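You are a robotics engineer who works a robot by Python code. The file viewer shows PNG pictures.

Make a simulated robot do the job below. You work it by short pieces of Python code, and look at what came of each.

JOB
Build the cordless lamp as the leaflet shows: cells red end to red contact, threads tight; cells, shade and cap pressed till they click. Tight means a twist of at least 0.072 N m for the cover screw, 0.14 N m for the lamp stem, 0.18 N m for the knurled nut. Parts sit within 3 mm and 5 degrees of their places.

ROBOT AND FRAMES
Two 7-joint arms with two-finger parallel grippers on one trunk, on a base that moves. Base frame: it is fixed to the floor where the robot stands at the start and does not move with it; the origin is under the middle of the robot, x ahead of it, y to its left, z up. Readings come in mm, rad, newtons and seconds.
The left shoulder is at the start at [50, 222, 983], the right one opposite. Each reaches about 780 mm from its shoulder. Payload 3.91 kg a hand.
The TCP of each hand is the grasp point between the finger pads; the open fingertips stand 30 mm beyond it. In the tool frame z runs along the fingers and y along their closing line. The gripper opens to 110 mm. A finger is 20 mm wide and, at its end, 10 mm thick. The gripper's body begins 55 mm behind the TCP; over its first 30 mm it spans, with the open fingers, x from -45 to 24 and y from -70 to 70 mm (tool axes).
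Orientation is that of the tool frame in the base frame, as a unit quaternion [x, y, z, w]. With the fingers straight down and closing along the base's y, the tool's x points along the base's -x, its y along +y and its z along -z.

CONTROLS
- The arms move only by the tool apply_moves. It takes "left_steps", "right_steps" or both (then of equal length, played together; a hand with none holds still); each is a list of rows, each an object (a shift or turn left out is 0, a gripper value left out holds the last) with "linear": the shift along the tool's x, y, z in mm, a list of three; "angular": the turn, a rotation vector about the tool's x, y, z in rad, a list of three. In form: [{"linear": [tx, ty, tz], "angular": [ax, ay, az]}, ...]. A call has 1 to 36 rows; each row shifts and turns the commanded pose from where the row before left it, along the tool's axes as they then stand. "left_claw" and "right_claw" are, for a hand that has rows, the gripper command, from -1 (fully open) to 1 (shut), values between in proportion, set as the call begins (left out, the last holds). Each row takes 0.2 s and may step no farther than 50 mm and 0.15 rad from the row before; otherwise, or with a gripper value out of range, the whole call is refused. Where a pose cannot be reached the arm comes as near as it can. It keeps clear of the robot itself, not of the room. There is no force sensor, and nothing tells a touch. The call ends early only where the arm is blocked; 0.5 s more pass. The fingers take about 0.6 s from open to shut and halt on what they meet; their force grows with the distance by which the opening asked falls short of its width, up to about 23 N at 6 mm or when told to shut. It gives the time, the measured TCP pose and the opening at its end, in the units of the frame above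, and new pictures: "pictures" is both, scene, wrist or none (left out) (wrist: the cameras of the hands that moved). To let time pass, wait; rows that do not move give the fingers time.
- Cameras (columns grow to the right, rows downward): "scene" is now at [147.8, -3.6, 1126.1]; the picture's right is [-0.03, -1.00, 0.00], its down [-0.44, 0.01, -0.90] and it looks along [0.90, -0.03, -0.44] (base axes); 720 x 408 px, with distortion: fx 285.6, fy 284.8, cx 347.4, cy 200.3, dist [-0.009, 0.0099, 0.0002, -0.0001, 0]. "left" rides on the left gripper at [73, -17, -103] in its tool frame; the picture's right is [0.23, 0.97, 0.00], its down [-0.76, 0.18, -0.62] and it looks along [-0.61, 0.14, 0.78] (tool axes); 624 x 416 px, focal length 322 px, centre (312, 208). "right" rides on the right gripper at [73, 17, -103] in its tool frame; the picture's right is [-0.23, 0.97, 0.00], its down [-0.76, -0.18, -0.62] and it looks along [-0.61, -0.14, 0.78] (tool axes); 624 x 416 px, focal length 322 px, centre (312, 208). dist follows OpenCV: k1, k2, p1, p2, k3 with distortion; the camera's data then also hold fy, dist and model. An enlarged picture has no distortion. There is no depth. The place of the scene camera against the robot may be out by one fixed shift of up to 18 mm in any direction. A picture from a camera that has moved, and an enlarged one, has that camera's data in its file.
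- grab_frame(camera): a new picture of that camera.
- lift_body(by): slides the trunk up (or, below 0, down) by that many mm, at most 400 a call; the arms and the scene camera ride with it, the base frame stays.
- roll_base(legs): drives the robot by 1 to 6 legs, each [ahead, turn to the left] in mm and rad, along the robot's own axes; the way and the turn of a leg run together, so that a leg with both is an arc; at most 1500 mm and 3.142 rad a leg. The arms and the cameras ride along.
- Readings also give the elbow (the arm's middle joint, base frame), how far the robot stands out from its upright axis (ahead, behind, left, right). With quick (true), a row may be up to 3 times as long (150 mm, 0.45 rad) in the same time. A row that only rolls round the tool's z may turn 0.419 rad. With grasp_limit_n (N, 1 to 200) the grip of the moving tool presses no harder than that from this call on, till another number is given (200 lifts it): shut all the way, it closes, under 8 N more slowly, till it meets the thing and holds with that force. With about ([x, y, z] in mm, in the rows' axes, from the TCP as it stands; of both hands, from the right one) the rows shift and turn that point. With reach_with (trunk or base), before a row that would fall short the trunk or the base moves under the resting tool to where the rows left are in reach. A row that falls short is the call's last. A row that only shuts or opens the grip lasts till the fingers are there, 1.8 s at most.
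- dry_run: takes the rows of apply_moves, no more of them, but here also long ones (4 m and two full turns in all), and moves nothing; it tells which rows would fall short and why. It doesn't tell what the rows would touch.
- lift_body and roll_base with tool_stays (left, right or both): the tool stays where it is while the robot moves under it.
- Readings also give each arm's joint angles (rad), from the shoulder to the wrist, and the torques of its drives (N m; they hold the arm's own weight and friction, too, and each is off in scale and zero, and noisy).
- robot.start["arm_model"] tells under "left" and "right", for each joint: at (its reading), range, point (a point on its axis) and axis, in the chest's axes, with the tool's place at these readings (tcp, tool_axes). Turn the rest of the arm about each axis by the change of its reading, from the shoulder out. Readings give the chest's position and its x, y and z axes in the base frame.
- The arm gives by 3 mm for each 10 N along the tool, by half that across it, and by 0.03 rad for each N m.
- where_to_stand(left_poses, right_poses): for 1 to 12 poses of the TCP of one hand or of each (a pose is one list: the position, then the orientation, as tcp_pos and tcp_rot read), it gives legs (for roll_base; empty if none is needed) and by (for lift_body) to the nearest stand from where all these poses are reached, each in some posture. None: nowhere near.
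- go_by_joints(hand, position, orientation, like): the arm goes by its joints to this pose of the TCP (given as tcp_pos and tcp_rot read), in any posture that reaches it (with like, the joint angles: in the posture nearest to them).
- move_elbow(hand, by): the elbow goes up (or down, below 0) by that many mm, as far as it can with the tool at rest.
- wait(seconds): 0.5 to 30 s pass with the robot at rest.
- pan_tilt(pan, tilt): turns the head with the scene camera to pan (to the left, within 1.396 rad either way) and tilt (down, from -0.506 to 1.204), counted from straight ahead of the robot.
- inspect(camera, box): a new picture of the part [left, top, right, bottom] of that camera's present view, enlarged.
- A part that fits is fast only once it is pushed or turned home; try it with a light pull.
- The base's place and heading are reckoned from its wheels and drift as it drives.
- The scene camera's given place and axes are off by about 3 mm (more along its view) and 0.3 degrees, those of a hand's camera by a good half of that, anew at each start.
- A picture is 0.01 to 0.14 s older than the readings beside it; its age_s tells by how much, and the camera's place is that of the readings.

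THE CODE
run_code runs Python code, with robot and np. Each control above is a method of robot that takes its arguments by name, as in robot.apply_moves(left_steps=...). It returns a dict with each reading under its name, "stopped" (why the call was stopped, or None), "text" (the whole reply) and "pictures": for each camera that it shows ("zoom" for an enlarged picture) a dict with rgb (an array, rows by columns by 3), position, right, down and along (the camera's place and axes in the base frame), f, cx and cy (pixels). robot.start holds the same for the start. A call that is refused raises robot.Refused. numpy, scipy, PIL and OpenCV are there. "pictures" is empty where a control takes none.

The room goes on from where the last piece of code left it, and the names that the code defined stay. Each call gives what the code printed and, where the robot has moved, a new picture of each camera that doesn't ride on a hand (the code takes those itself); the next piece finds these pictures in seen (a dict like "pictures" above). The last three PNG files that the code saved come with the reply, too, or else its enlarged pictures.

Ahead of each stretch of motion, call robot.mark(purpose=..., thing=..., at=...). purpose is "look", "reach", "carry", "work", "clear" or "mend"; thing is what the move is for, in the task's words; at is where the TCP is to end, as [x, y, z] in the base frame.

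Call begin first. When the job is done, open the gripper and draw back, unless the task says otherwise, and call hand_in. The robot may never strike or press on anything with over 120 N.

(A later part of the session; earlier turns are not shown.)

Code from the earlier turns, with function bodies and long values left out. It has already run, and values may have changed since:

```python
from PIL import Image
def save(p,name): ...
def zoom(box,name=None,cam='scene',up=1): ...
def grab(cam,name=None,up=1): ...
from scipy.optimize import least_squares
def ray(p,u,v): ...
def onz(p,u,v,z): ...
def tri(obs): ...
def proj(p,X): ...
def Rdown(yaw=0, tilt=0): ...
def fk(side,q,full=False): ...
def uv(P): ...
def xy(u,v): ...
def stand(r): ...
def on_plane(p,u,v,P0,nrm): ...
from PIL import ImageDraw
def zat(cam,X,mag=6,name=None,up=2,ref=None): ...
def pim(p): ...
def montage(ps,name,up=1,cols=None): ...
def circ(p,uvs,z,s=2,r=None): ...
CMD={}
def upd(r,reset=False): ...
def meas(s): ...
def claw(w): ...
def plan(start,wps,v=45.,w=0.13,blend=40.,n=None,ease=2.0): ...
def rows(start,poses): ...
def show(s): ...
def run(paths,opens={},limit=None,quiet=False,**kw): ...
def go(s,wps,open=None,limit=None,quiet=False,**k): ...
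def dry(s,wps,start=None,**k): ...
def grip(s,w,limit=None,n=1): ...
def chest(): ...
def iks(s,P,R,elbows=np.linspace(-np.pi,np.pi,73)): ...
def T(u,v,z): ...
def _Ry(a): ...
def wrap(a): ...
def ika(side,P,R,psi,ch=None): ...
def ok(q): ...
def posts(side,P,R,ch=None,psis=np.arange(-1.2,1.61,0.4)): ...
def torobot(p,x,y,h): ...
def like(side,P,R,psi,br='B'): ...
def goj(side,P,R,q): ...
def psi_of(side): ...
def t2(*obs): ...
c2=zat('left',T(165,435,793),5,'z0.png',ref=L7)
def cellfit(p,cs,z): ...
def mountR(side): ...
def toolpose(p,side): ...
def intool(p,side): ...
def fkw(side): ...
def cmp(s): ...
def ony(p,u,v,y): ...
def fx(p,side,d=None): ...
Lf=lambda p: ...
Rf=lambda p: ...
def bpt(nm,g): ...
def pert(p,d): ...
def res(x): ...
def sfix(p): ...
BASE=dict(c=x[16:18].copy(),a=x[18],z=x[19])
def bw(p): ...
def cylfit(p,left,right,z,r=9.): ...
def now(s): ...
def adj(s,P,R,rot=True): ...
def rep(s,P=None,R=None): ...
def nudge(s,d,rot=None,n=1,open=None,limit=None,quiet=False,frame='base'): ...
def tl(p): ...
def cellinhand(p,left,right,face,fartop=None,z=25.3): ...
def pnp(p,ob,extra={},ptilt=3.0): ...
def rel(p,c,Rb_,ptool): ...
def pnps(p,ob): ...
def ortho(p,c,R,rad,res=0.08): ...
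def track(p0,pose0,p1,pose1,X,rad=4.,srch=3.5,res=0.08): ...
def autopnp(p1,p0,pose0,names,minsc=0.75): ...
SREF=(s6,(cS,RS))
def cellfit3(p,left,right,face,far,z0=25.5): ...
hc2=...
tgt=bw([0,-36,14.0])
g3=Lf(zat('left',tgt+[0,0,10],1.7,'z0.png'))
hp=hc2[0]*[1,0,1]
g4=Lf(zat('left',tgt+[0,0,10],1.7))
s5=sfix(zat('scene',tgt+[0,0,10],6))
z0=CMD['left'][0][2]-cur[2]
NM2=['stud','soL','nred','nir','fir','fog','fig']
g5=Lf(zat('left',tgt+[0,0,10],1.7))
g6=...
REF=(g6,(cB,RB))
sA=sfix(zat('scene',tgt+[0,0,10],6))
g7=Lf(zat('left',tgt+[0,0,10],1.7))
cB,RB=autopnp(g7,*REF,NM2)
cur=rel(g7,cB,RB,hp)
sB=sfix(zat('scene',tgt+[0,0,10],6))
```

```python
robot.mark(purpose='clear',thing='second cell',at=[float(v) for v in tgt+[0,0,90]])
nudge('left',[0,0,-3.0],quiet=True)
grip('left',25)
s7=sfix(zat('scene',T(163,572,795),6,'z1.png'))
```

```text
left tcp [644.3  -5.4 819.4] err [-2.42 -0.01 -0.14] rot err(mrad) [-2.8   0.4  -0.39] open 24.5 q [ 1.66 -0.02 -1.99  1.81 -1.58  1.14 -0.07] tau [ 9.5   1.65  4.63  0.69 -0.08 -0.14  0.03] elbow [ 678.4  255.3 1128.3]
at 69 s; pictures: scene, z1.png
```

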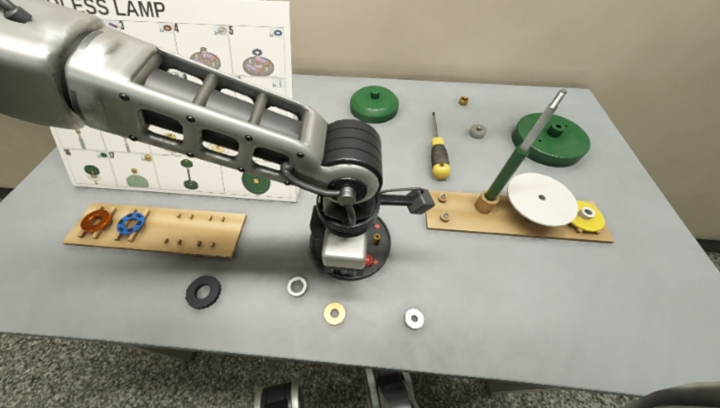

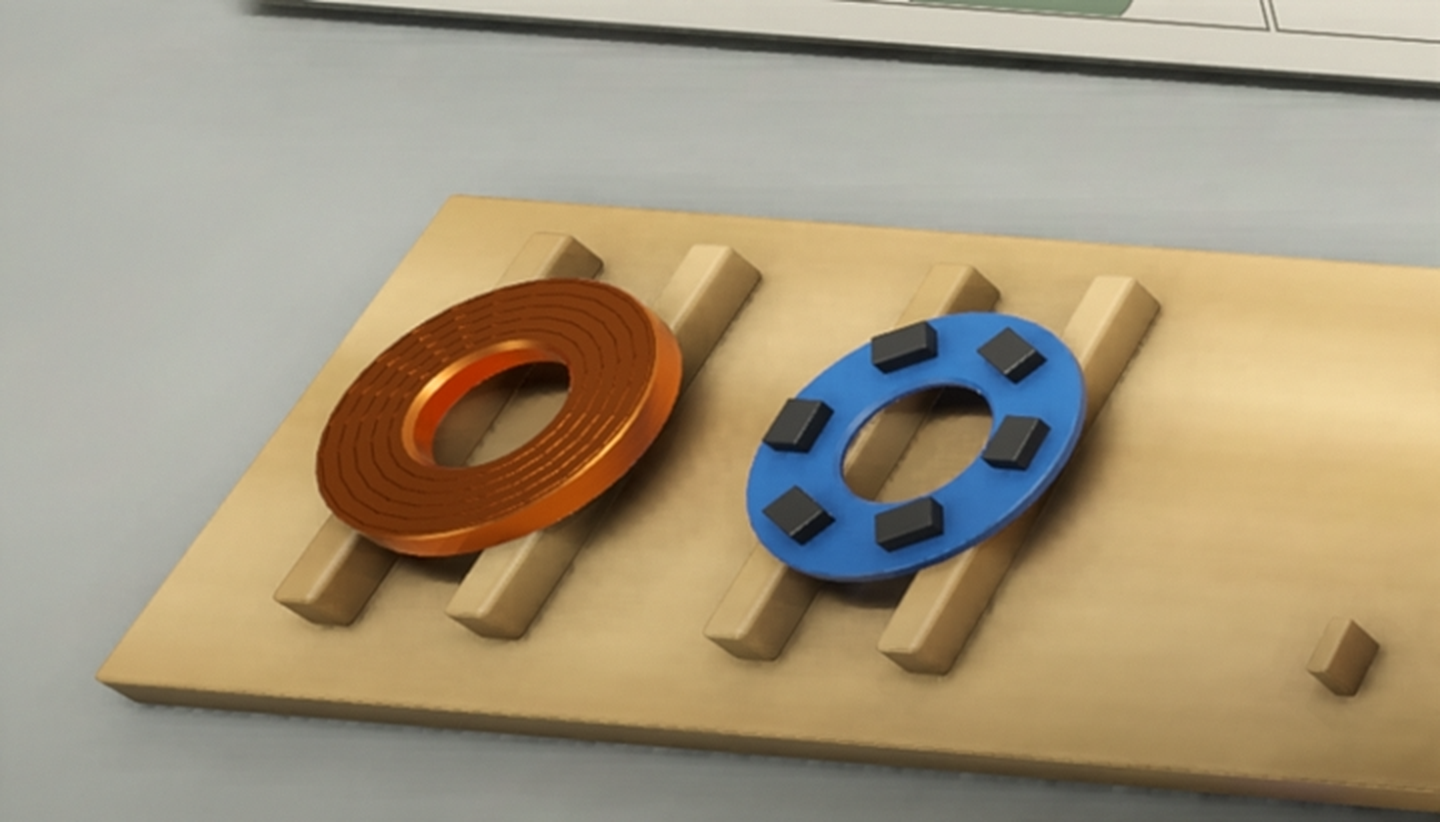

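```python
def vert(p,top,bot,zb):
    B=onz(p,bot[0]/2,bot[1]/2,zb);d=B-p['position'];d[2]=0;return on_plane(p,top[0]/2,top[1]/2,B,d)[2]-zb
print('board',vert(s7,(96,679),(139,702),780),'rail',vert(s7,(447,617),(481,635),786),vert(s7,(879,655),(907,672),786),vert(s7,(729,247),(763,276),786))
top=[(317,470),(345,385),(430,318),(560,278),(640,305),(655,360),(590,455),(480,518),(380,535)]
for z in(796,797,798): print(circ(s7,top,z))
print('bottom',circ(s7,[(683,375),(650,440),(580,505),(490,547),(420,556)],792))
print('blue',circ(s7,[(747,490),(770,420),(860,350),(980,312),(1060,335),(1083,385),(1030,487),(940,548),(840,574),(770,552)],793.6),circ(s7,[(839,465),(865,415),(935,383),(985,397),(990,440),(900,501),(855,493)],793.6))
coil=np.r_[circ(s7,top,797)[0],797]
Rk=Rdown(-0.263+np.pi)
robot.mark(purpose='reach',thing='copper coil',at=[float(v) for v in coil+[0,0,25]])
P,R=CMD['left']
wp=[(P+[0,0,80],R),(coil+[1.5,0,103],Rk),(coil+[1.5,0,55],Rk)]
ps=plan(CMD['left'],wp,blend=35,w=0.14)
run({'left':ps[:3]},quiet=True) if False else None
dry('left',wp,blend=35,w=0.14)
r=run({'left':ps})
h1=Lf(zat('left',coil,2.5,'z0.png'))
```

```text
board 7.010363546555368 rail 5.787602980593647 5.476718964288239 7.461988389808994
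(array([788.53, 398.04]), 20.83, 0.34)
(array([787.74, 397.12]), 20.78, 0.34)
(array([786.94, 396.2 ]), 20.73, 0.34)
bottom (array([788.48, 397.82]), 22.11, 0.09)
blue (array([773.5, 339.8]), 21.06, 0.42) (array([773.01, 339.38]), 9.76, 0.2)
17 every row is in reach
left tcp [785.7 397.8 849.4] err [-3.54  0.68 -2.6 ] rot err(mrad) [-3.18  6.48  0.14] open 24.5 q [ 1.82  1.02 -2.15  1.64 -1.45  1.2   0.28] tau [ 9.77 -1.13  4.75  0.37 -0.15 -0.17  0.05] elbow [ 547.2  521.3 1144.3]
at 72 s; pictures: scene, z0.png
```

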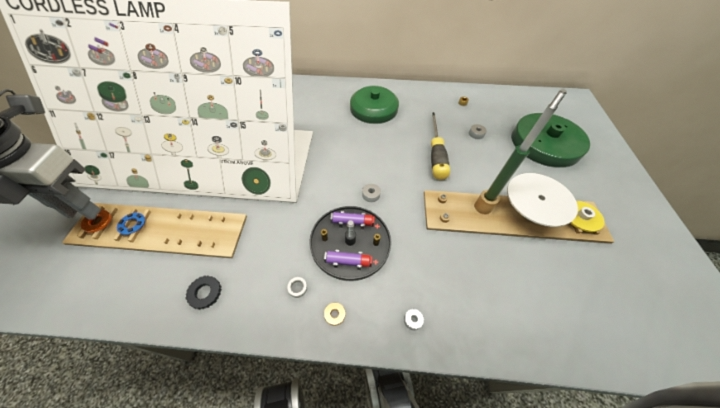

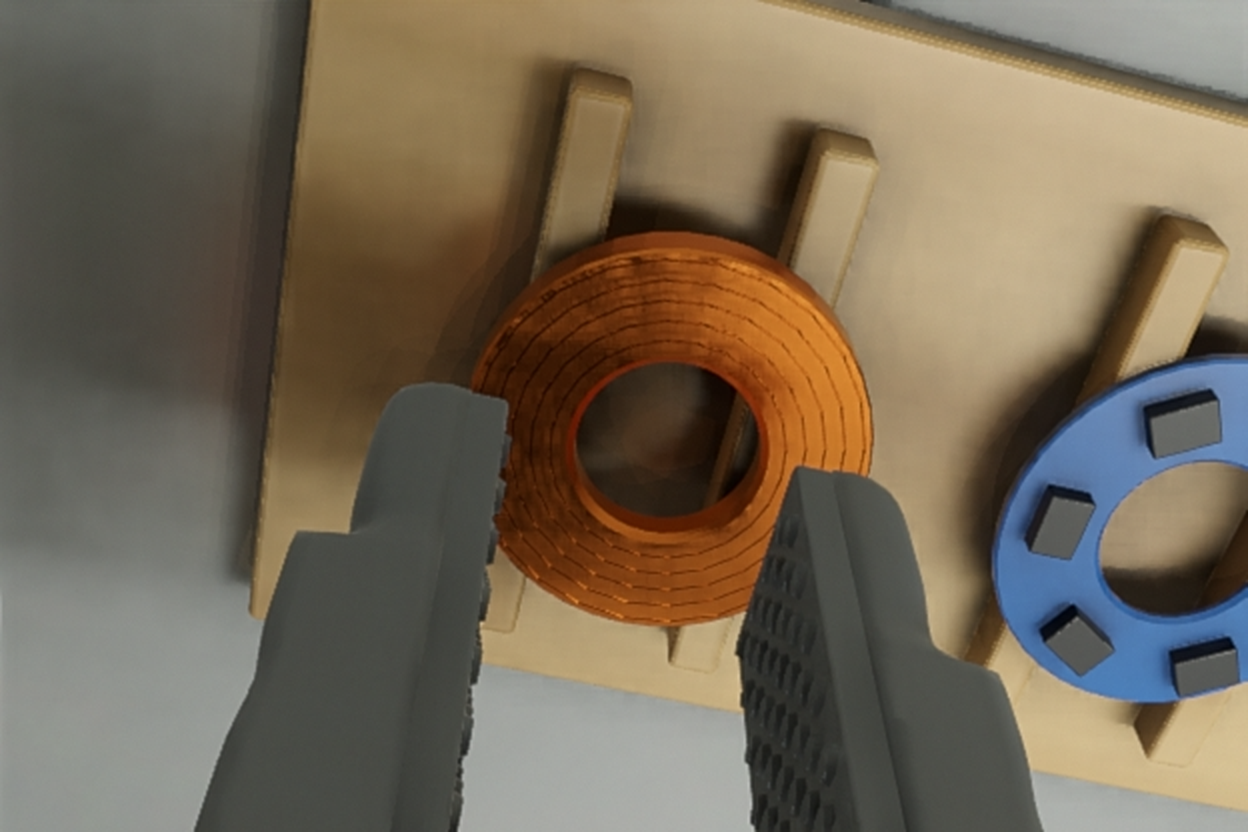

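```python
def cres(p,c,r,uvs,nrm=(0,0,1)):
    """distance (mm, across the ray) between picked rays and a horizontal circle"""
    a=np.linspace(0,2*np.pi,721);C=np.c_[c[0]+r*np.cos(a),c[1]+r*np.sin(a),np.full(len(a),c[2])]
    U=proj(p,C)*2;o=[]
    for u in uvs:
        i=np.argmin(np.linalg.norm(U[:-1]-u,axis=1));t=U[i+1]-U[i];t/=np.linalg.norm(t);d=np.array(u)-U[i];o.append(t[0]*d[1]-t[1]*d[0])
    return np.array(o)
def overlay(p,circles,name,pts=[],up=2):
    im=pim(p).resize((int(p['rgb'].shape[1]*up),int(p['rgb'].shape[0]*up)),Image.LANCZOS);d=ImageDraw.Draw(im)
    a=np.linspace(0,2*np.pi,49)[:-1]
    for k,(c,r) in enumerate(circles):
        U=proj(p,np.c_[c[0]+r*np.cos(a),c[1]+r*np.sin(a),np.full(len(a),c[2])])*up
        for u,v in U: d.ellipse([u-1.5,v-1.5,u+1.5,v+1.5],fill=['lime','cyan','magenta','yellow'][k%4])
    for X in pts:
        u,v=proj(p,X)*up;d.line([u-6,v,u+6,v],fill='red');d.line([u,v-6,u,v+6],fill='red')
    if name: im.save(name)
    return im
htop=[(500,545),(570,604),(665,626),(740,613),(872,430),(670,250),(560,285),(790,285)];hbot=[(670,231),(600,243),(760,250),(520,300)]
stop=top;sbot=[(683,375),(650,440),(580,505),(490,547),(420,556)]
def rs(k): return np.r_[cres(h1,k[:3],k[3],htop),cres(h1,k[:3]-[0,0,k[4]],k[3],hbot),cres(s7,k[:3],k[3],stop),cres(s7,k[:3]-[0,0,k[4]],k[3],sbot)]
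f=least_squares(rs,[787,397,797,21,5]);print(f.x,np.round(f.fun,1))
print(circ(h1,htop,797),h1['tool'][0])
```

```text
[783.48 392.77 802.    20.58   5.45] [ 3.8  2.9  1.1 -0.3 -4.6  0.5 -0.4 -2.4 -0.6  1.2 -1.9 -0.4 -5.1  1.3 -1.5  0.4  3.7  4.8 -1.5 -3.7  0.7  5.3 -1.2 -1.8 -1.1  0.4]
(array([780.91, 393.09]), 21.28, 0.09) [784.82 397.32 849.64]
at 72 s; pictures: none, as the robot has not moved
```

```python
from scipy.ndimage import map_coordinates,gaussian_filter
def edges(p,c,r,arc=(0,360),w=1.0,n=60,minstr=3.0,R=None):
    """edge points near a horizontal circle; arc in degrees, 0 = the side toward the camera. returns 2x pixel list"""
    img=gaussian_filter(np.asarray(p['rgb']).astype(float),(0.7,0.7,0));c=np.array(c,float)
    d=p['position']-c;a0=np.arctan2(d[1],d[0]);out=[]
    arcs=arc if isinstance(arc[0],(tuple,list)) else [arc]
    for A in arcs:
      for a in a0+np.radians(np.linspace(A[0],A[1],max(3,int(n*(A[1]-A[0])/360)))):
        e=np.array([np.cos(a),np.sin(a),0]);t=np.array([-e[1],e[0],0])
        U0=proj(p,c+r*e);Tn=proj(p,c+r*e+0.1*t)-U0;N=np.array([Tn[1],-Tn[0]]);N/=np.linalg.norm(N)
        wp=w*p['f']/((c-p['position'])@p['along']);s=np.arange(-wp-0.5,wp+0.75,0.25)
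        U=U0+s[:,None]*N-0.5
        if U.min()<1 or U[:,0].max()>img.shape[1]-2 or U[:,1].max()>img.shape[0]-2: continue
        pr=np.stack([map_coordinates(img[...,k],[U[:,1],U[:,0]],order=1) for k in range(3)],1)
        g=np.linalg.norm(pr[4:]-pr[:-4],axis=1);i=np.argmax(g)
        if g[i]<minstr or i==0 or i==len(g)-1: continue
        lo,hi=max(0,i-3),min(len(g),i+4);wt=np.maximum(g[lo:hi]-0.6*g[i],0)
        out.append(tuple((U0+N*(wt@s[2:-2][lo:hi]/wt.sum()))*2))
    return out
def efit(p,c,r,arc=(0,360),w=(2.5,1.0,0.5),fixr=False,freez=False,v=True,**k):
    c=np.array(c,float)
    for ww in w:
        E=edges(p,c,r,arc,ww,**k)
        def un(x): return (np.r_[x[:2],x[2] if freez else c[2]],r if (fixr or freez) else x[2])
        f=least_squares(lambda x:cres(p,*un(x),E),[c[0],c[1],c[2] if freez else r],loss='cauchy',f_scale=1.0,diff_step=None,x_scale=1)
        c,r=un(f.x)
    if v: print('efit',c,'r',round(r,3),'n',len(E),'inl',int((np.abs(f.fun)<1.5).sum()),'med',round(float(np.median(np.abs(f.fun))),2))
    return c,r
C2f=Lf(c2)
bc,br=efit(C2f,np.r_[onz(C2f,1120/2,694/2,795)],20.5);bi=efit(C2f,bc,9.7,w=(1,0.5))
hb=efit(h1,onz(h1,1190/2,540/2,795),10,w=(3,1.5,0.5));hb2=efit(h1,hb[0],21,arc=(130,290),w=(1.5,0.5))
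hcg=efit(h1,[780.9,393.1,797],21.28,arc=[(100,130),(165,225)],w=(0.5,))
sb=efit(s7,[773,339.4,795],9.76);sc=efit(s7,[787.7,397.1,797],20.8,arc=(95,265))
overlay(h1,[hb,hb2,hcg],'z0.png');overlay(s7,[sb,sc],'z1.png')
```

```text
efit [768.1  340.02 795.  ] r 21.068 n 56 inl 51 med 0.36
efit [768.06 339.92 795.  ] r 9.556 n 56 inl 49 med 0.28
efit [767.22 335.82 795.  ] r 9.681 n 42 inl 40 med 0.26
efit [767.49 335.94 795.  ] r 21.763 n 8 inl 8 med 0.66
efit [780.99 393.22 797.  ] r 21.4 n 11 inl 9 med 0.25
efit [771.65 338.2  795.  ] r 9.581 n 58 inl 49 med 0.61
efit [787.2  396.67 797.  ] r 20.954 n 28 inl 28 med 0.24
at 72 s; pictures: z0.png, z1.png
```

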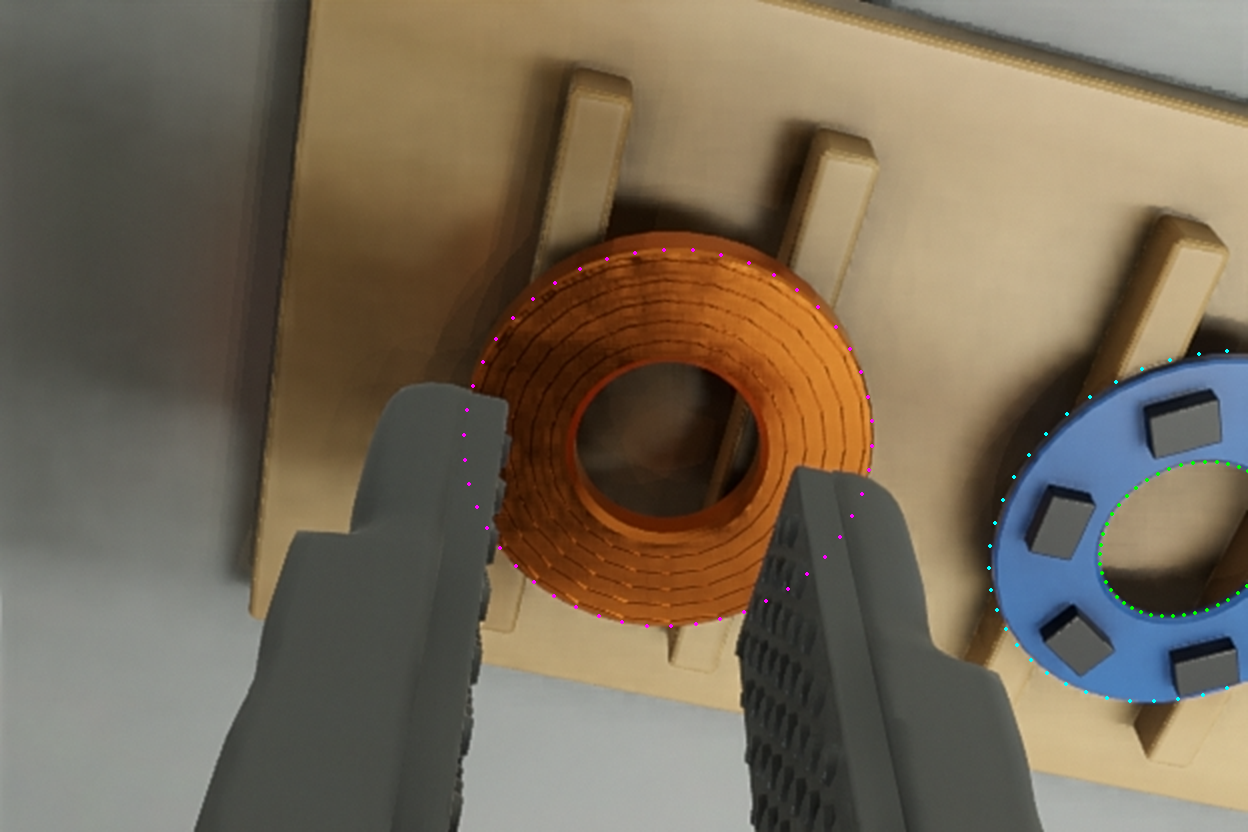

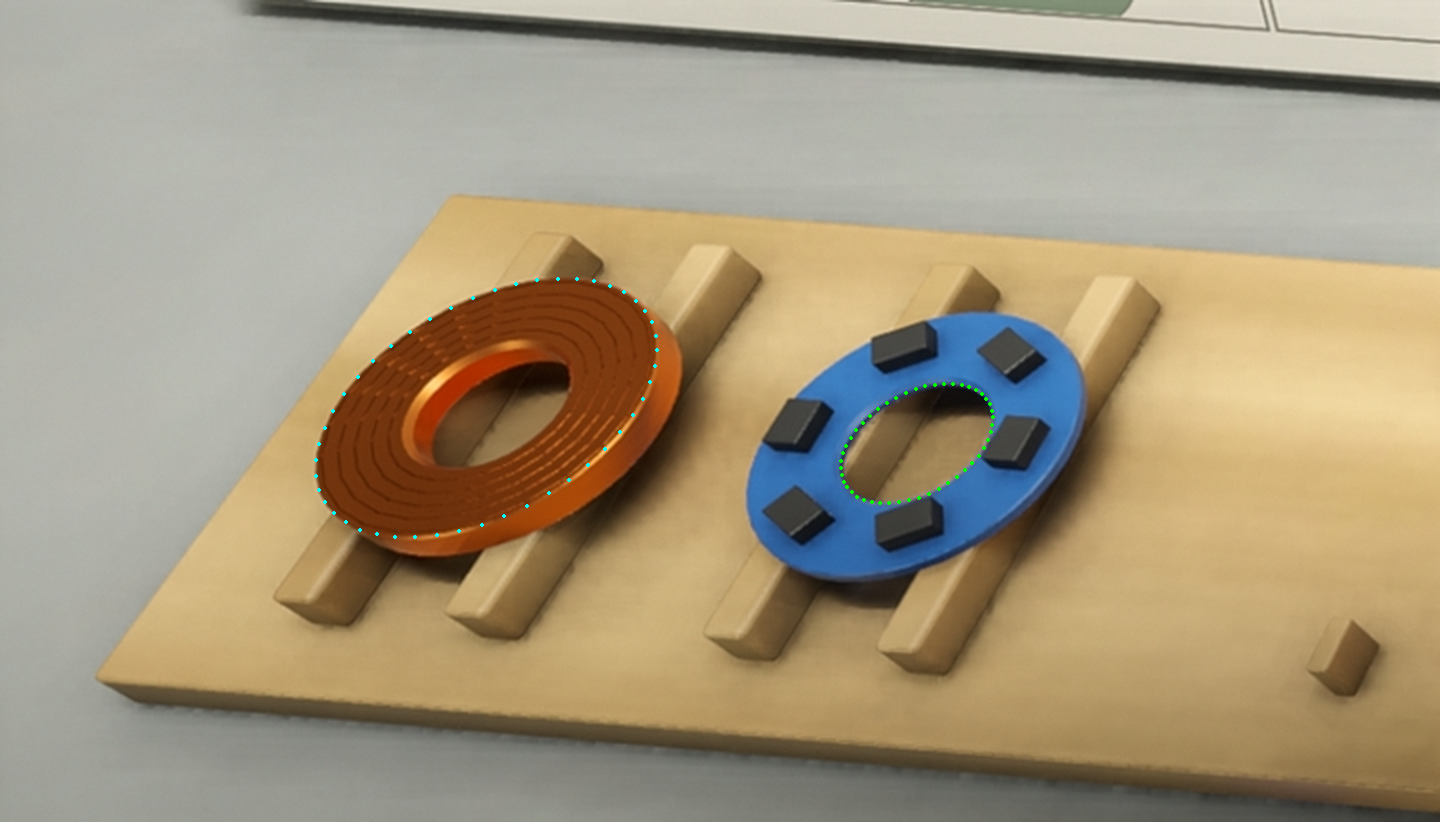

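```python
hcg=efit(h1,onz(h1,*proj(h1,hcg[0]),799.7),21.0,arc=[(100,130),(165,225)],w=(0.5,))
cc=hcg[0];P,R=h1['tool'];d=np.r_[cc[:2],824.0]-P;print(d)
P0,R0=CMD['left']
ps=[(P0+d*f_,R0) for f_ in([0.4,0.4,0.05],[0.8,0.8,0.15],[1,1,0.4],[1,1,0.75],[1,1,1])]
run({'left':ps},{'left':52})
h2=Lf(zat('left',cc,2.5,'z0.png'))
q=tl(h2);k=efit(q,h2['tool'][1].inv().apply(cc-h2['tool'][0]),21.0,arc=[(130,230)],w=(3,1,0.5))
```

```text
efit [782.24 393.35 799.7 ] r 20.94 n 10 inl 8 med 0.12
[ -2.58  -3.96 -25.64]
left tcp [785.  393.6 824.4] err [-1.66  0.44 -1.96] rot err(mrad) [-0.93  8.2   0.14] open 51.5 q [ 1.76  0.99 -2.16  1.62 -1.48  1.14  0.29] tau [ 9.33 -0.73  4.6   0.11 -0.1  -0.19  0.03] elbow [ 555.7  511.6 1134.3]
efit [-1.53 -0.46 24.23] r 20.827 n 16 inl 16 med 0.35
at 74 s; pictures: scene, z0.png
```

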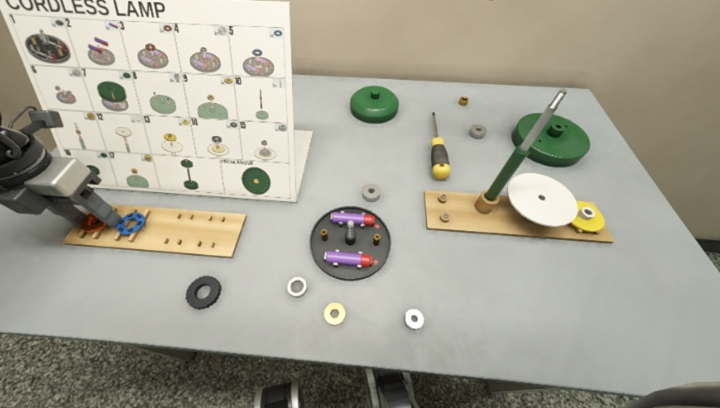

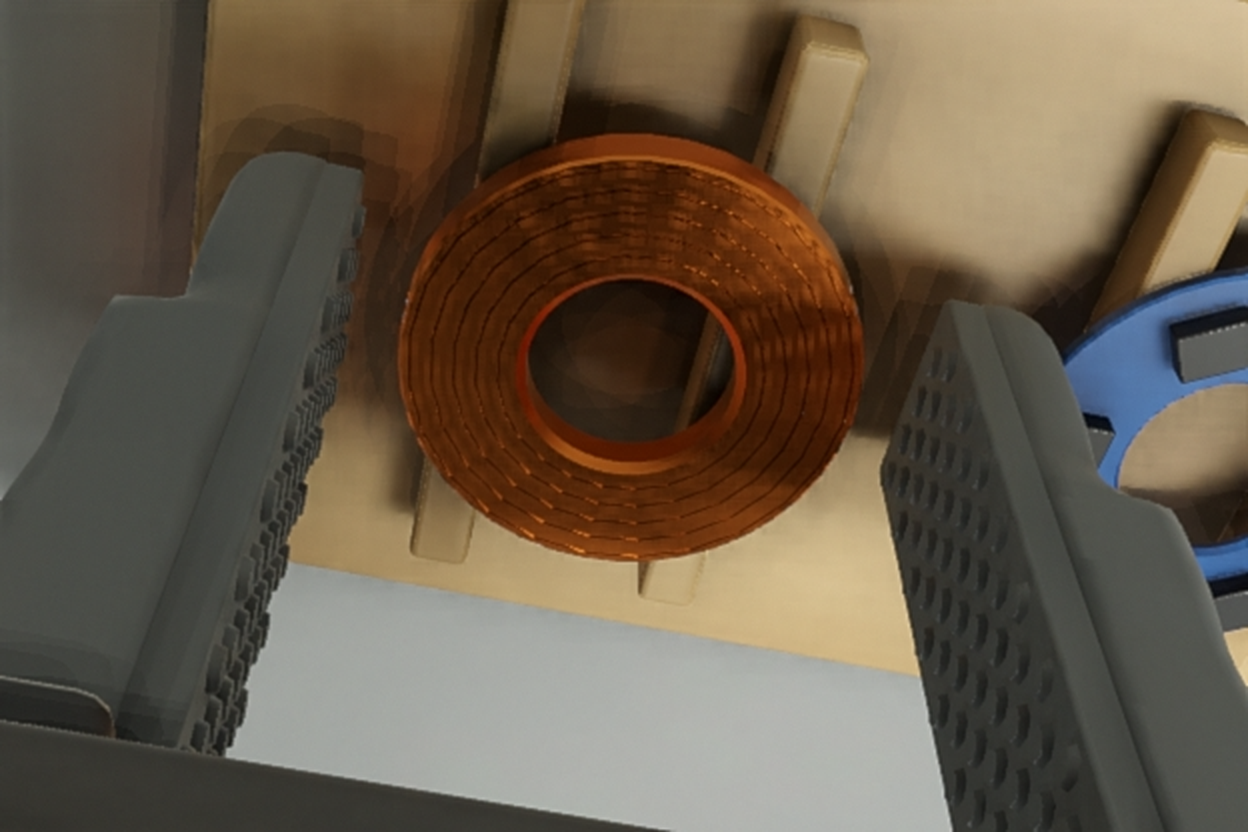

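```python
k=efit(tl(h2),k[0],21.0,arc=[(85,275)],w=(1,0.5),freez=True)
grip('left',0)
h3=Lf(zat('left',cc,2.5))
k=efit(tl(h3),k[0],21.0,arc=[(125,235)],w=(1,0.5),fixr=True)
s8=sfix(zat('scene',np.r_[BASE['c'],795],5))
cS,RS=autopnp(s8,*SREF,['stud','soR','soL','fplus','nplus','nig','nir']);BASE.update(c=cS[:2].copy(),a=RS.as_euler('zyx')[0])
Rring=Rdown(BASE['a']-np.pi/2)
print(wrap(BASE['a']-np.pi/2-(-0.263+np.pi)))
robot.mark(purpose='carry',thing='copper coil',at=[float(v) for v in bw([0,0,35])])
P=CMD['left'][0];Pt=np.r_[BASE['c'],0]-np.r_[Rring.apply(k[0])[:2],0]+[1.2,0,0]
wp=[(P+[0,0,60],CMD['left'][1]),(Pt+[0,0,905],Rring),(Pt+[0,0,888],Rring)]
r=go('left',wp,blend=45,w=0.14)
h4=Lf(zat('left',bw([0,0,50]),1.7,'z0.png'))
s5=sfix(zat('scene',bw([0,0,50]),6,'z1.png'))
```

```text
efit [-1.45 -0.49 24.4 ] r 21.0 n 31 inl 29 med 0.36
left tcp [785.  393.7 824.2] err [-1.66  0.54 -2.16] rot err(mrad) [-0.93  8.2   0.14] open 40.9 q [ 1.76  0.99 -2.16  1.62 -1.48  1.14  0.29] tau [ 9.75 -0.69  4.73  0.27 -0.07 -0.09  0.06] elbow [ 555.7  511.6 1134.3]
efit [-1.71 -0.19 24.4 ] r 21.0 n 18 inl 17 med 0.23
['stud', 'soR', 'soL', 'fplus', 'nplus', 'nig', 'nir']
base [680.21 -15.61 779.15] ang -1.8504 tilt [-0.07  0.14] res px [0.1 0.1 0.2 0.  0.2 0.4 0.1]
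-0.016607069321069368
left tcp [682.8 -17.9 887.2] err [-0.2  -1.63 -0.8 ] rot err(mrad) [ 0.84  5.94 -1.36] open 40.9 q [ 1.81 -0.02 -1.91  1.69 -1.36  1.21  1.33] tau [ 9.67  2.38  5.06 -0.35 -0.01  0.01  0.04] elbow [ 674.6  254.3 1176. ]
at 78 s; pictures: scene, z0.png, z1.png
```

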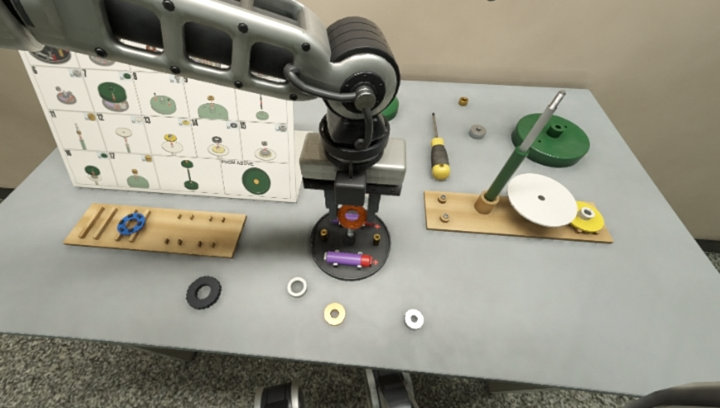

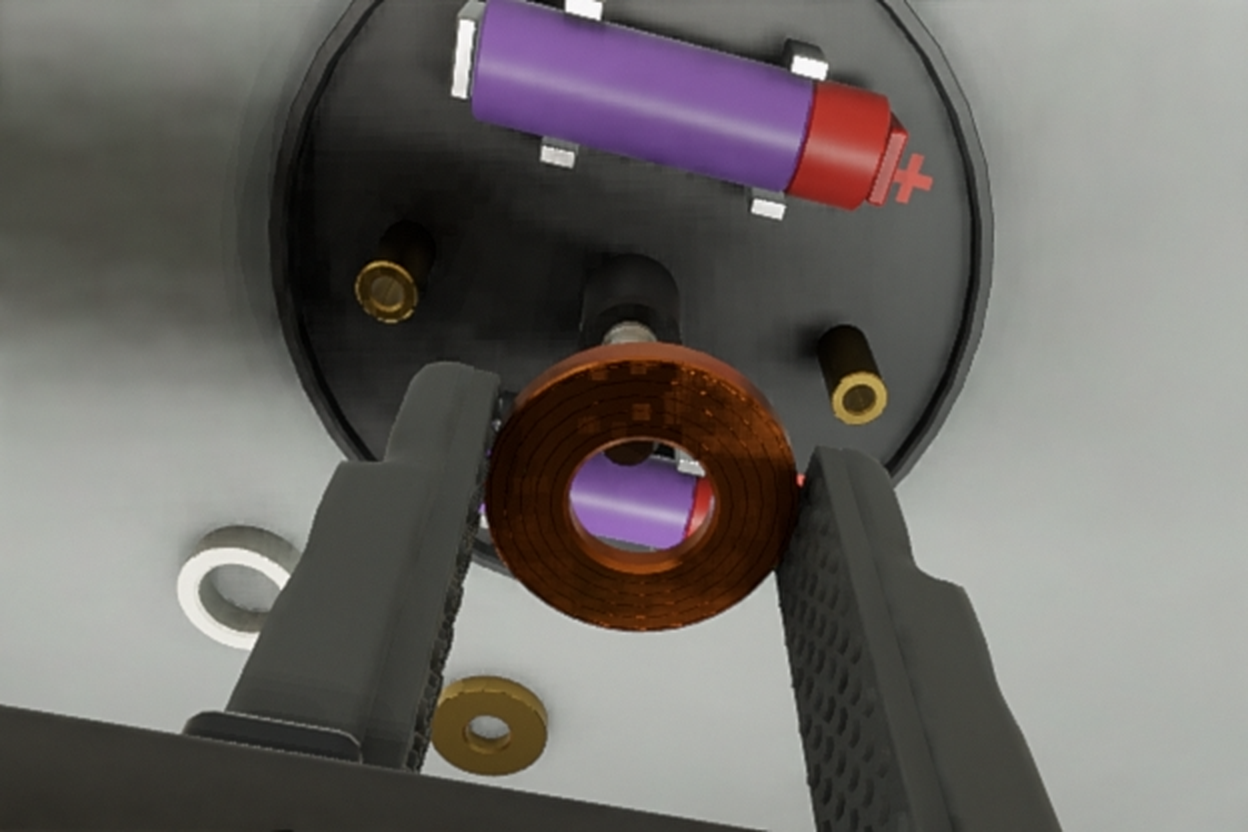

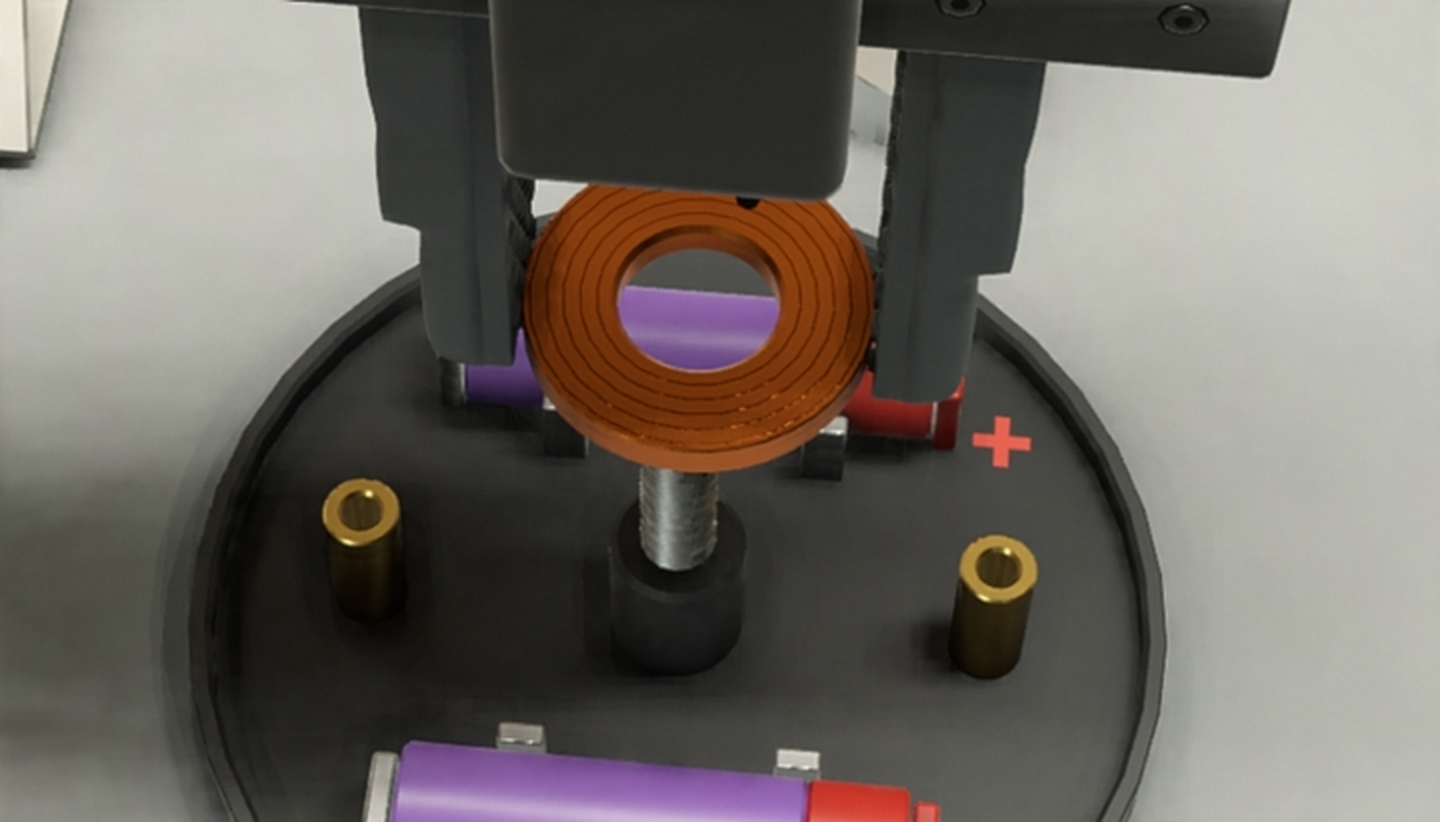

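```python
cB,RB=pnp(h4,{'soL':(386,290),'soR':(859,398),'fig':(557,155),'fir':(768,208),'for':(808,66),'fgrey':(463,58),'fred':(887,168),'fplus':(913,178)})
k=efit(tl(h4),k[0],21.0,arc=[(115,245)],w=(1,0.5),fixr=True)
hp=k[0]+[0,0,5.4];cur=rel(h4,cB,RB,hp);print(cur)
REF=(h4,(cB,RB));NM3=['soL','soR','fig','fir','for','fgrey','fred']
nudge('left',RB.apply(np.array([0,0,31.0])-cur),n=4)
h5=Lf(zat('left',bw([0,0,30]),1.5,'z0.png'))
cB,RB=autopnp(h5,*REF,NM3);cur=rel(h5,cB,RB,hp);print(cur)
s5=sfix(zat('scene',bw([0,0,30]),6,'z1.png'))
```

```text
base [679.48 -15.85 778.75] ang -1.8547 tilt [-1.72 -0.01] res px [1.5 1.1 0.9 0.2 1.9 0.9 0.5 3.1]
efit [-1.58 -0.18 24.4 ] r 21.0 n 21 inl 18 med 0.3
[ 1.92  1.23 76.71]
left tcp [682.8 -14.8 839.6] err [ 0.45 -0.65 -2.68] rot err(mrad) [ 0.84  5.94 -1.36] open 40.9 q [ 1.72 -0.04 -1.99  1.67 -1.44  1.13  1.34] tau [ 9.98  1.56  4.5   0.   -0.13 -0.15  0.1 ] elbow [ 678.3  250.3 1150. ]
['soR', 'fig', 'fir', 'for', 'fgrey']
base [678.94 -15.08 779.8 ] ang -1.8492 tilt [-0.1 -0. ] res px [0.2 1.  0.4 0.1 0.6]
[-1.13  0.08 29.54]
at 79 s; pictures: scene, z0.png, z1.png
```

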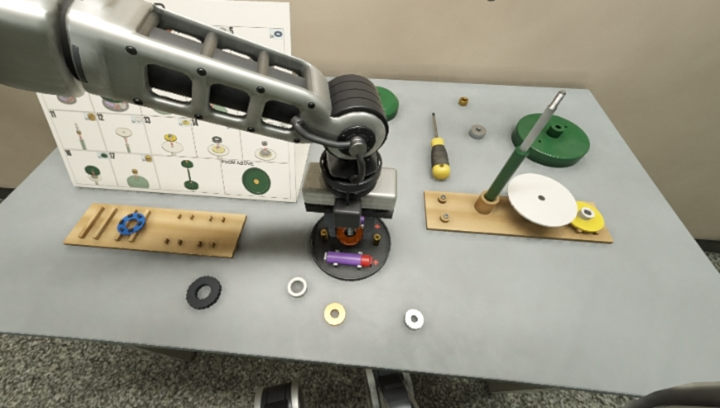

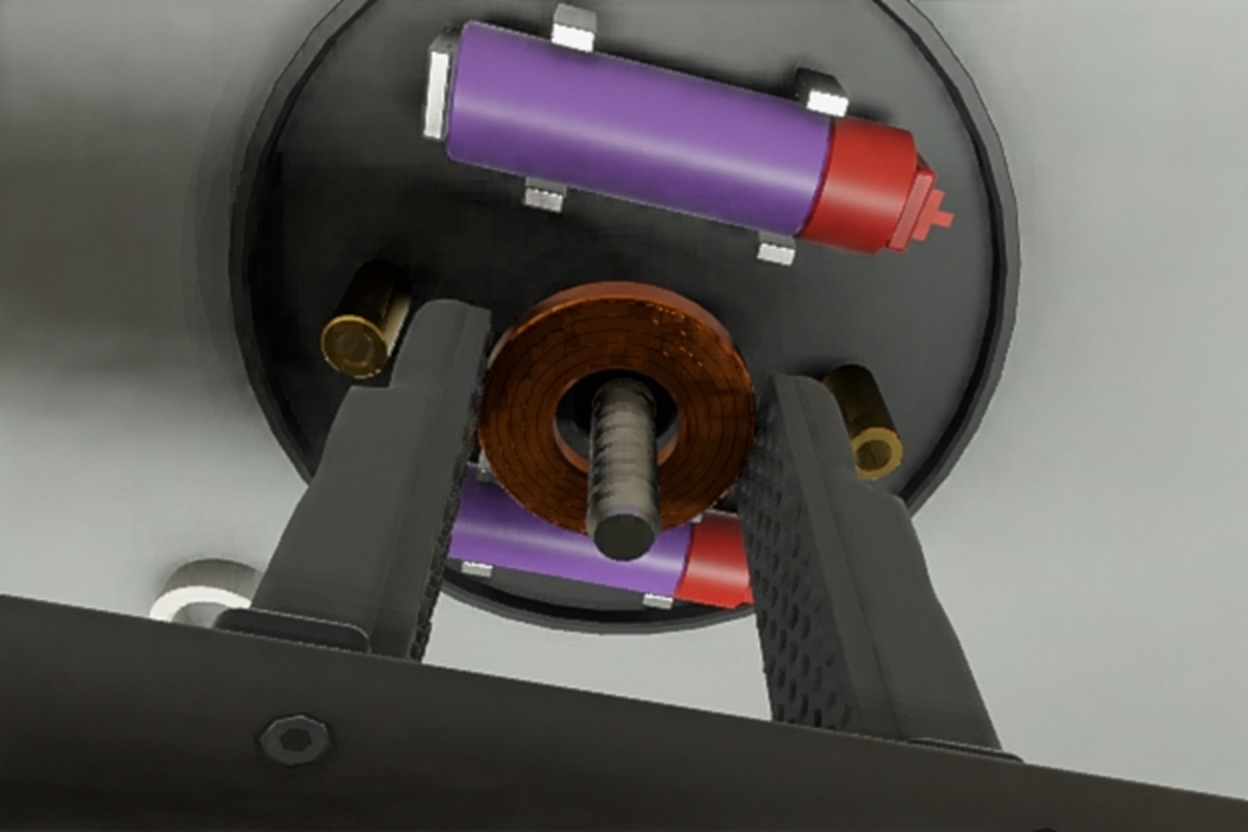

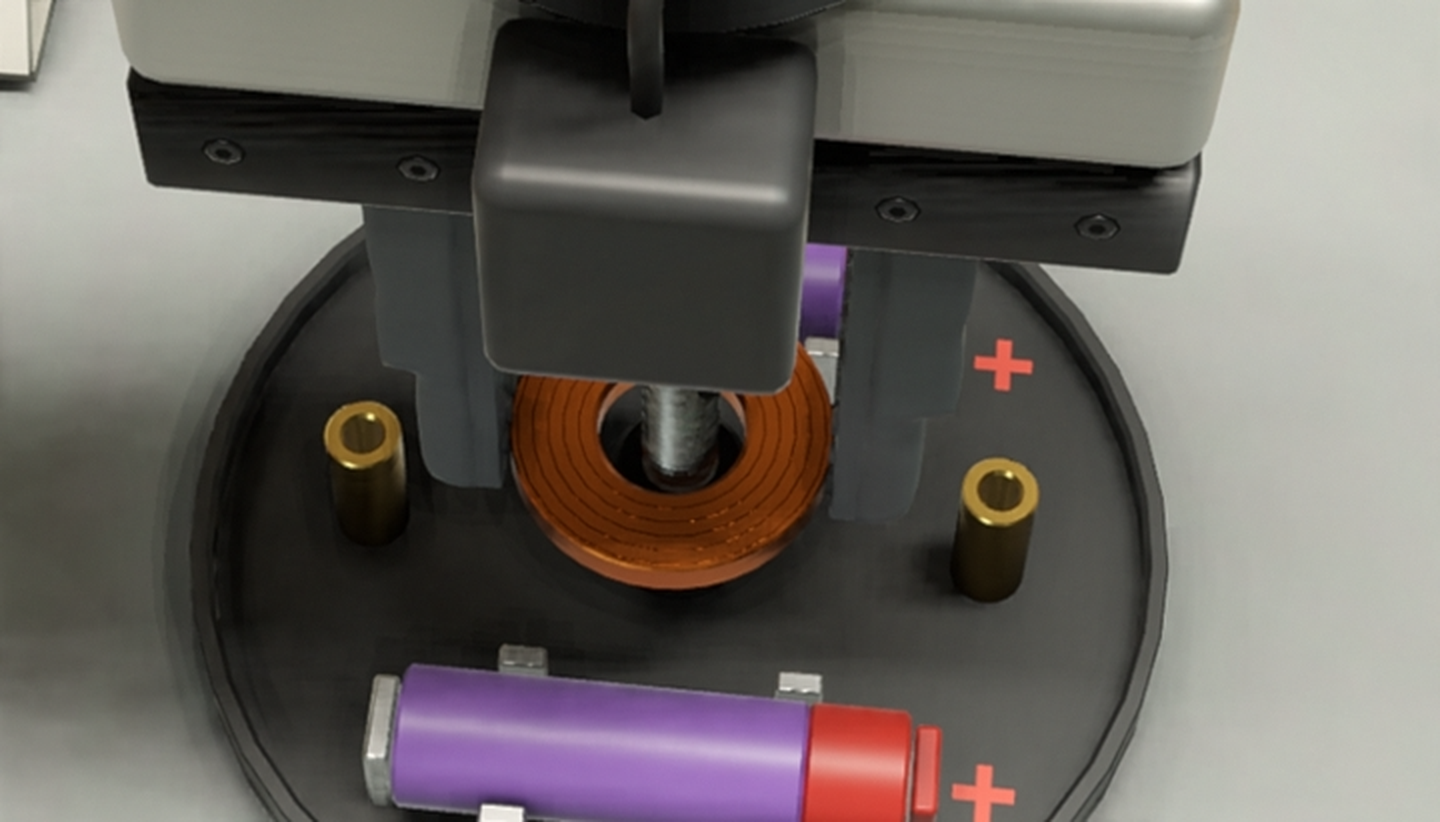

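```python
cB,RB=pnp(h5,{'stud':(623,537),'soL':(354,346),'soR':(876,451),'fig':(545,199),'fir':(776,253),'for':(827,102),'fog':(573,38),'fgrey':(436,93),'fred':(912,212),'nog':(477,569),'nor':(657,602)})
cur=rel(h5,cB,RB,hp);print(cur);REF=(h5,(cB,RB));NM3=['stud','soL','fig','fir','for','fog','fgrey','fred']
def seq(s,ds,**k):
    P,R=CMD[s];return run({s:[(P+np.array(d,float),R) for d in ds]},**k)
d=RB.apply(np.array([0,0,18.0])-cur);print(d)
seq('left',[d*[1,1,0.05],d*[1,1,0.3],d*[1,1,0.7],d])
h6=Lf(zat('left',bw([0,0,30]),1.5))
cB,RB=autopnp(h6,*REF,NM3);cur=rel(h6,cB,RB,hp);print(cur)
kk=efit(tl(h6),k[0],21.0,arc=[(115,150),(210,245),(-60,60)],w=(0.5,),fixr=True)
if cur[2]<19.5:
    REF=(h6,(cB,RB));nudge('left',RB.apply(np.array([0,0,5.2])-cur),n=3)
    h7=Lf(zat('left',bw([0,0,20]),1.5,'z0.png'))
    cB,RB=autopnp(h7,*REF,NM3);cur=rel(h7,cB,RB,hp);print(cur)
```

```text
base [678.89 -15.12 779.52] ang -1.8505 tilt [-2.2  -0.84] res px [1.4 1.3 3.6 0.9 0.3 1.  2.9 1.6 1.3 0.9 0.3]
[-1.13  0.16 29.83]
[ -0.45  -1.07 -11.83]
left tcp [680.5 -15.3 827.6] err [-1.4  -0.08 -2.85] rot err(mrad) [ 0.84  5.94 -1.36] open 40.9 q [ 1.7  -0.05 -2.01  1.66 -1.46  1.12  1.35] tau [10.16  1.13  4.62  0.2  -0.16 -0.2   0.12] elbow [ 677.2  243.6 1140.7]
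['stud', 'soL', 'fig', 'fir', 'for', 'fog', 'fgrey', 'fred']
base [679.12 -15.64 778.88] ang -1.8546 tilt [0.43 0.06] res px [0.7 1.9 1.  0.1 0.7 2.4 5.5 0.8]
[ 0.35 -0.84 18.97]
efit [-1.66 -0.11 24.4 ] r 21.0 n 21 inl 14 med 0.76
left tcp [681.5 -15.4 816.3] err [-1.31 -0.29 -0.39] rot err(mrad) [ 0.84  5.94 -1.36] open 40.9 q [ 1.68 -0.06 -2.03  1.64 -1.48  1.1   1.35] tau [ 9.9   1.42  4.93 -0.02 -0.08  0.03  0.01] elbow [ 679.3  243.3 1131.3]
['soL', 'fig', 'fir', 'for', 'fgrey', 'fred']
base [680.13 -14.48 778.31] ang -1.852 tilt [-0.19 -0.29] res px [0.9 0.4 0.4 0.7 1.4 0.5]
[-0.26  0.09  5.64]
at 81 s; pictures: scene, z0.png
```

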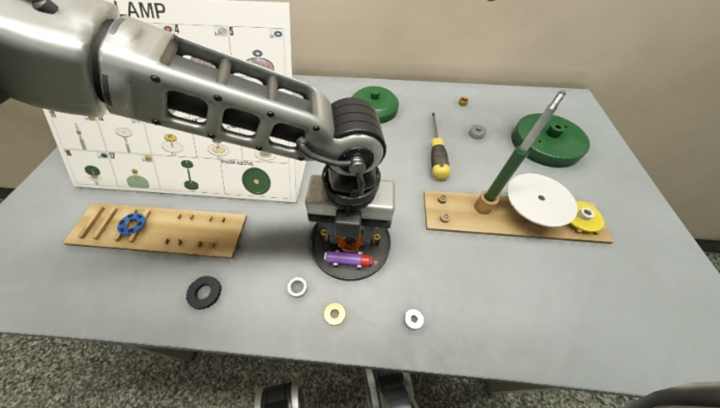

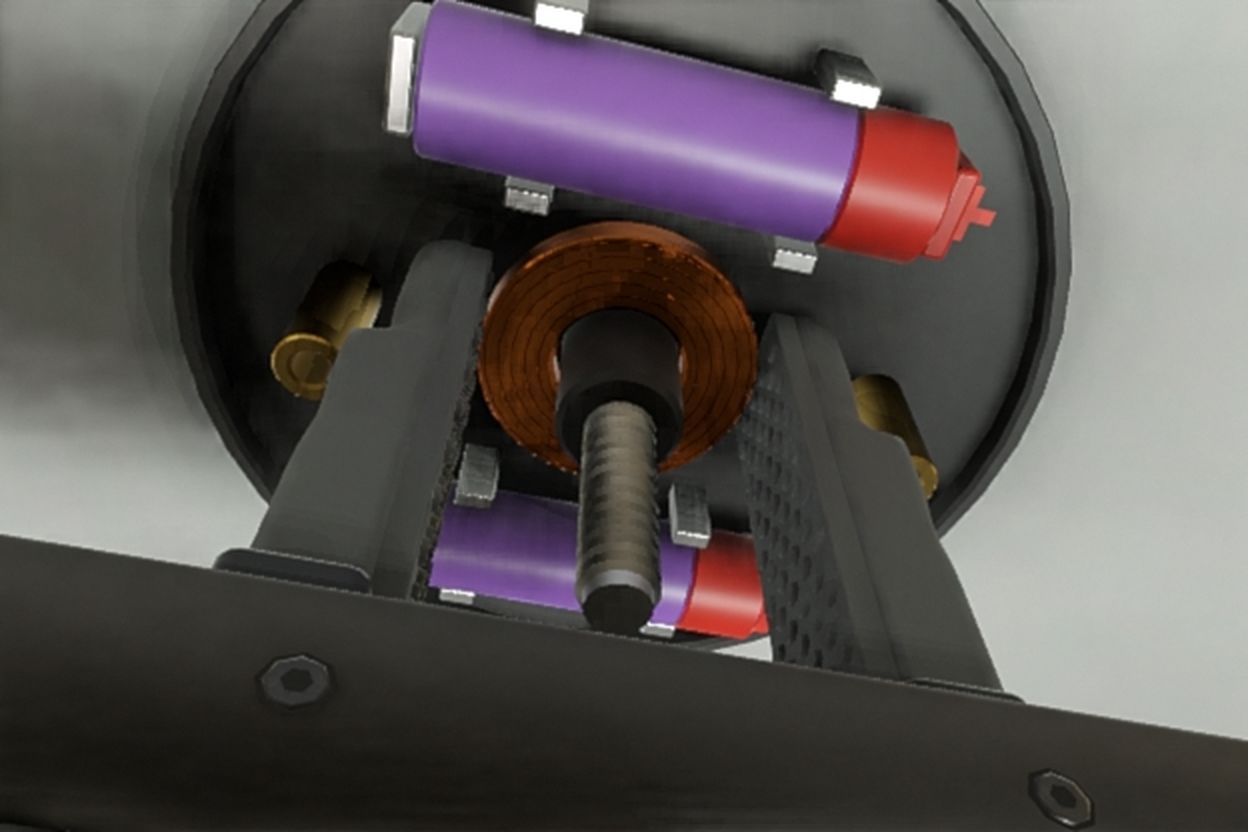

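```python
robot.mark(purpose='clear',thing='copper coil',at=[float(v) for v in bw([0,0,105])])
grip('left',47)
S9=sfix(grab('scene'))
X=onz(S9,297,286,790);s9=sfix(zat('scene',X+[-10,-25,0],6,'z1.png'));print(X)
```

```text
left tcp [681.6 -15.6 816.4] err [-1.21 -0.49 -0.29] rot err(mrad) [ 0.84  5.94 -1.36] open 44.6 q [ 1.68 -0.06 -2.03  1.64 -1.48  1.1   1.35] tau [10.19  1.03  4.62  0.25 -0.08 -0.09  0.05] elbow [ 679.3  243.3 1131.3]
[618.87  75.03 790.  ]
at 82 s; pictures: scene, z1.png
```

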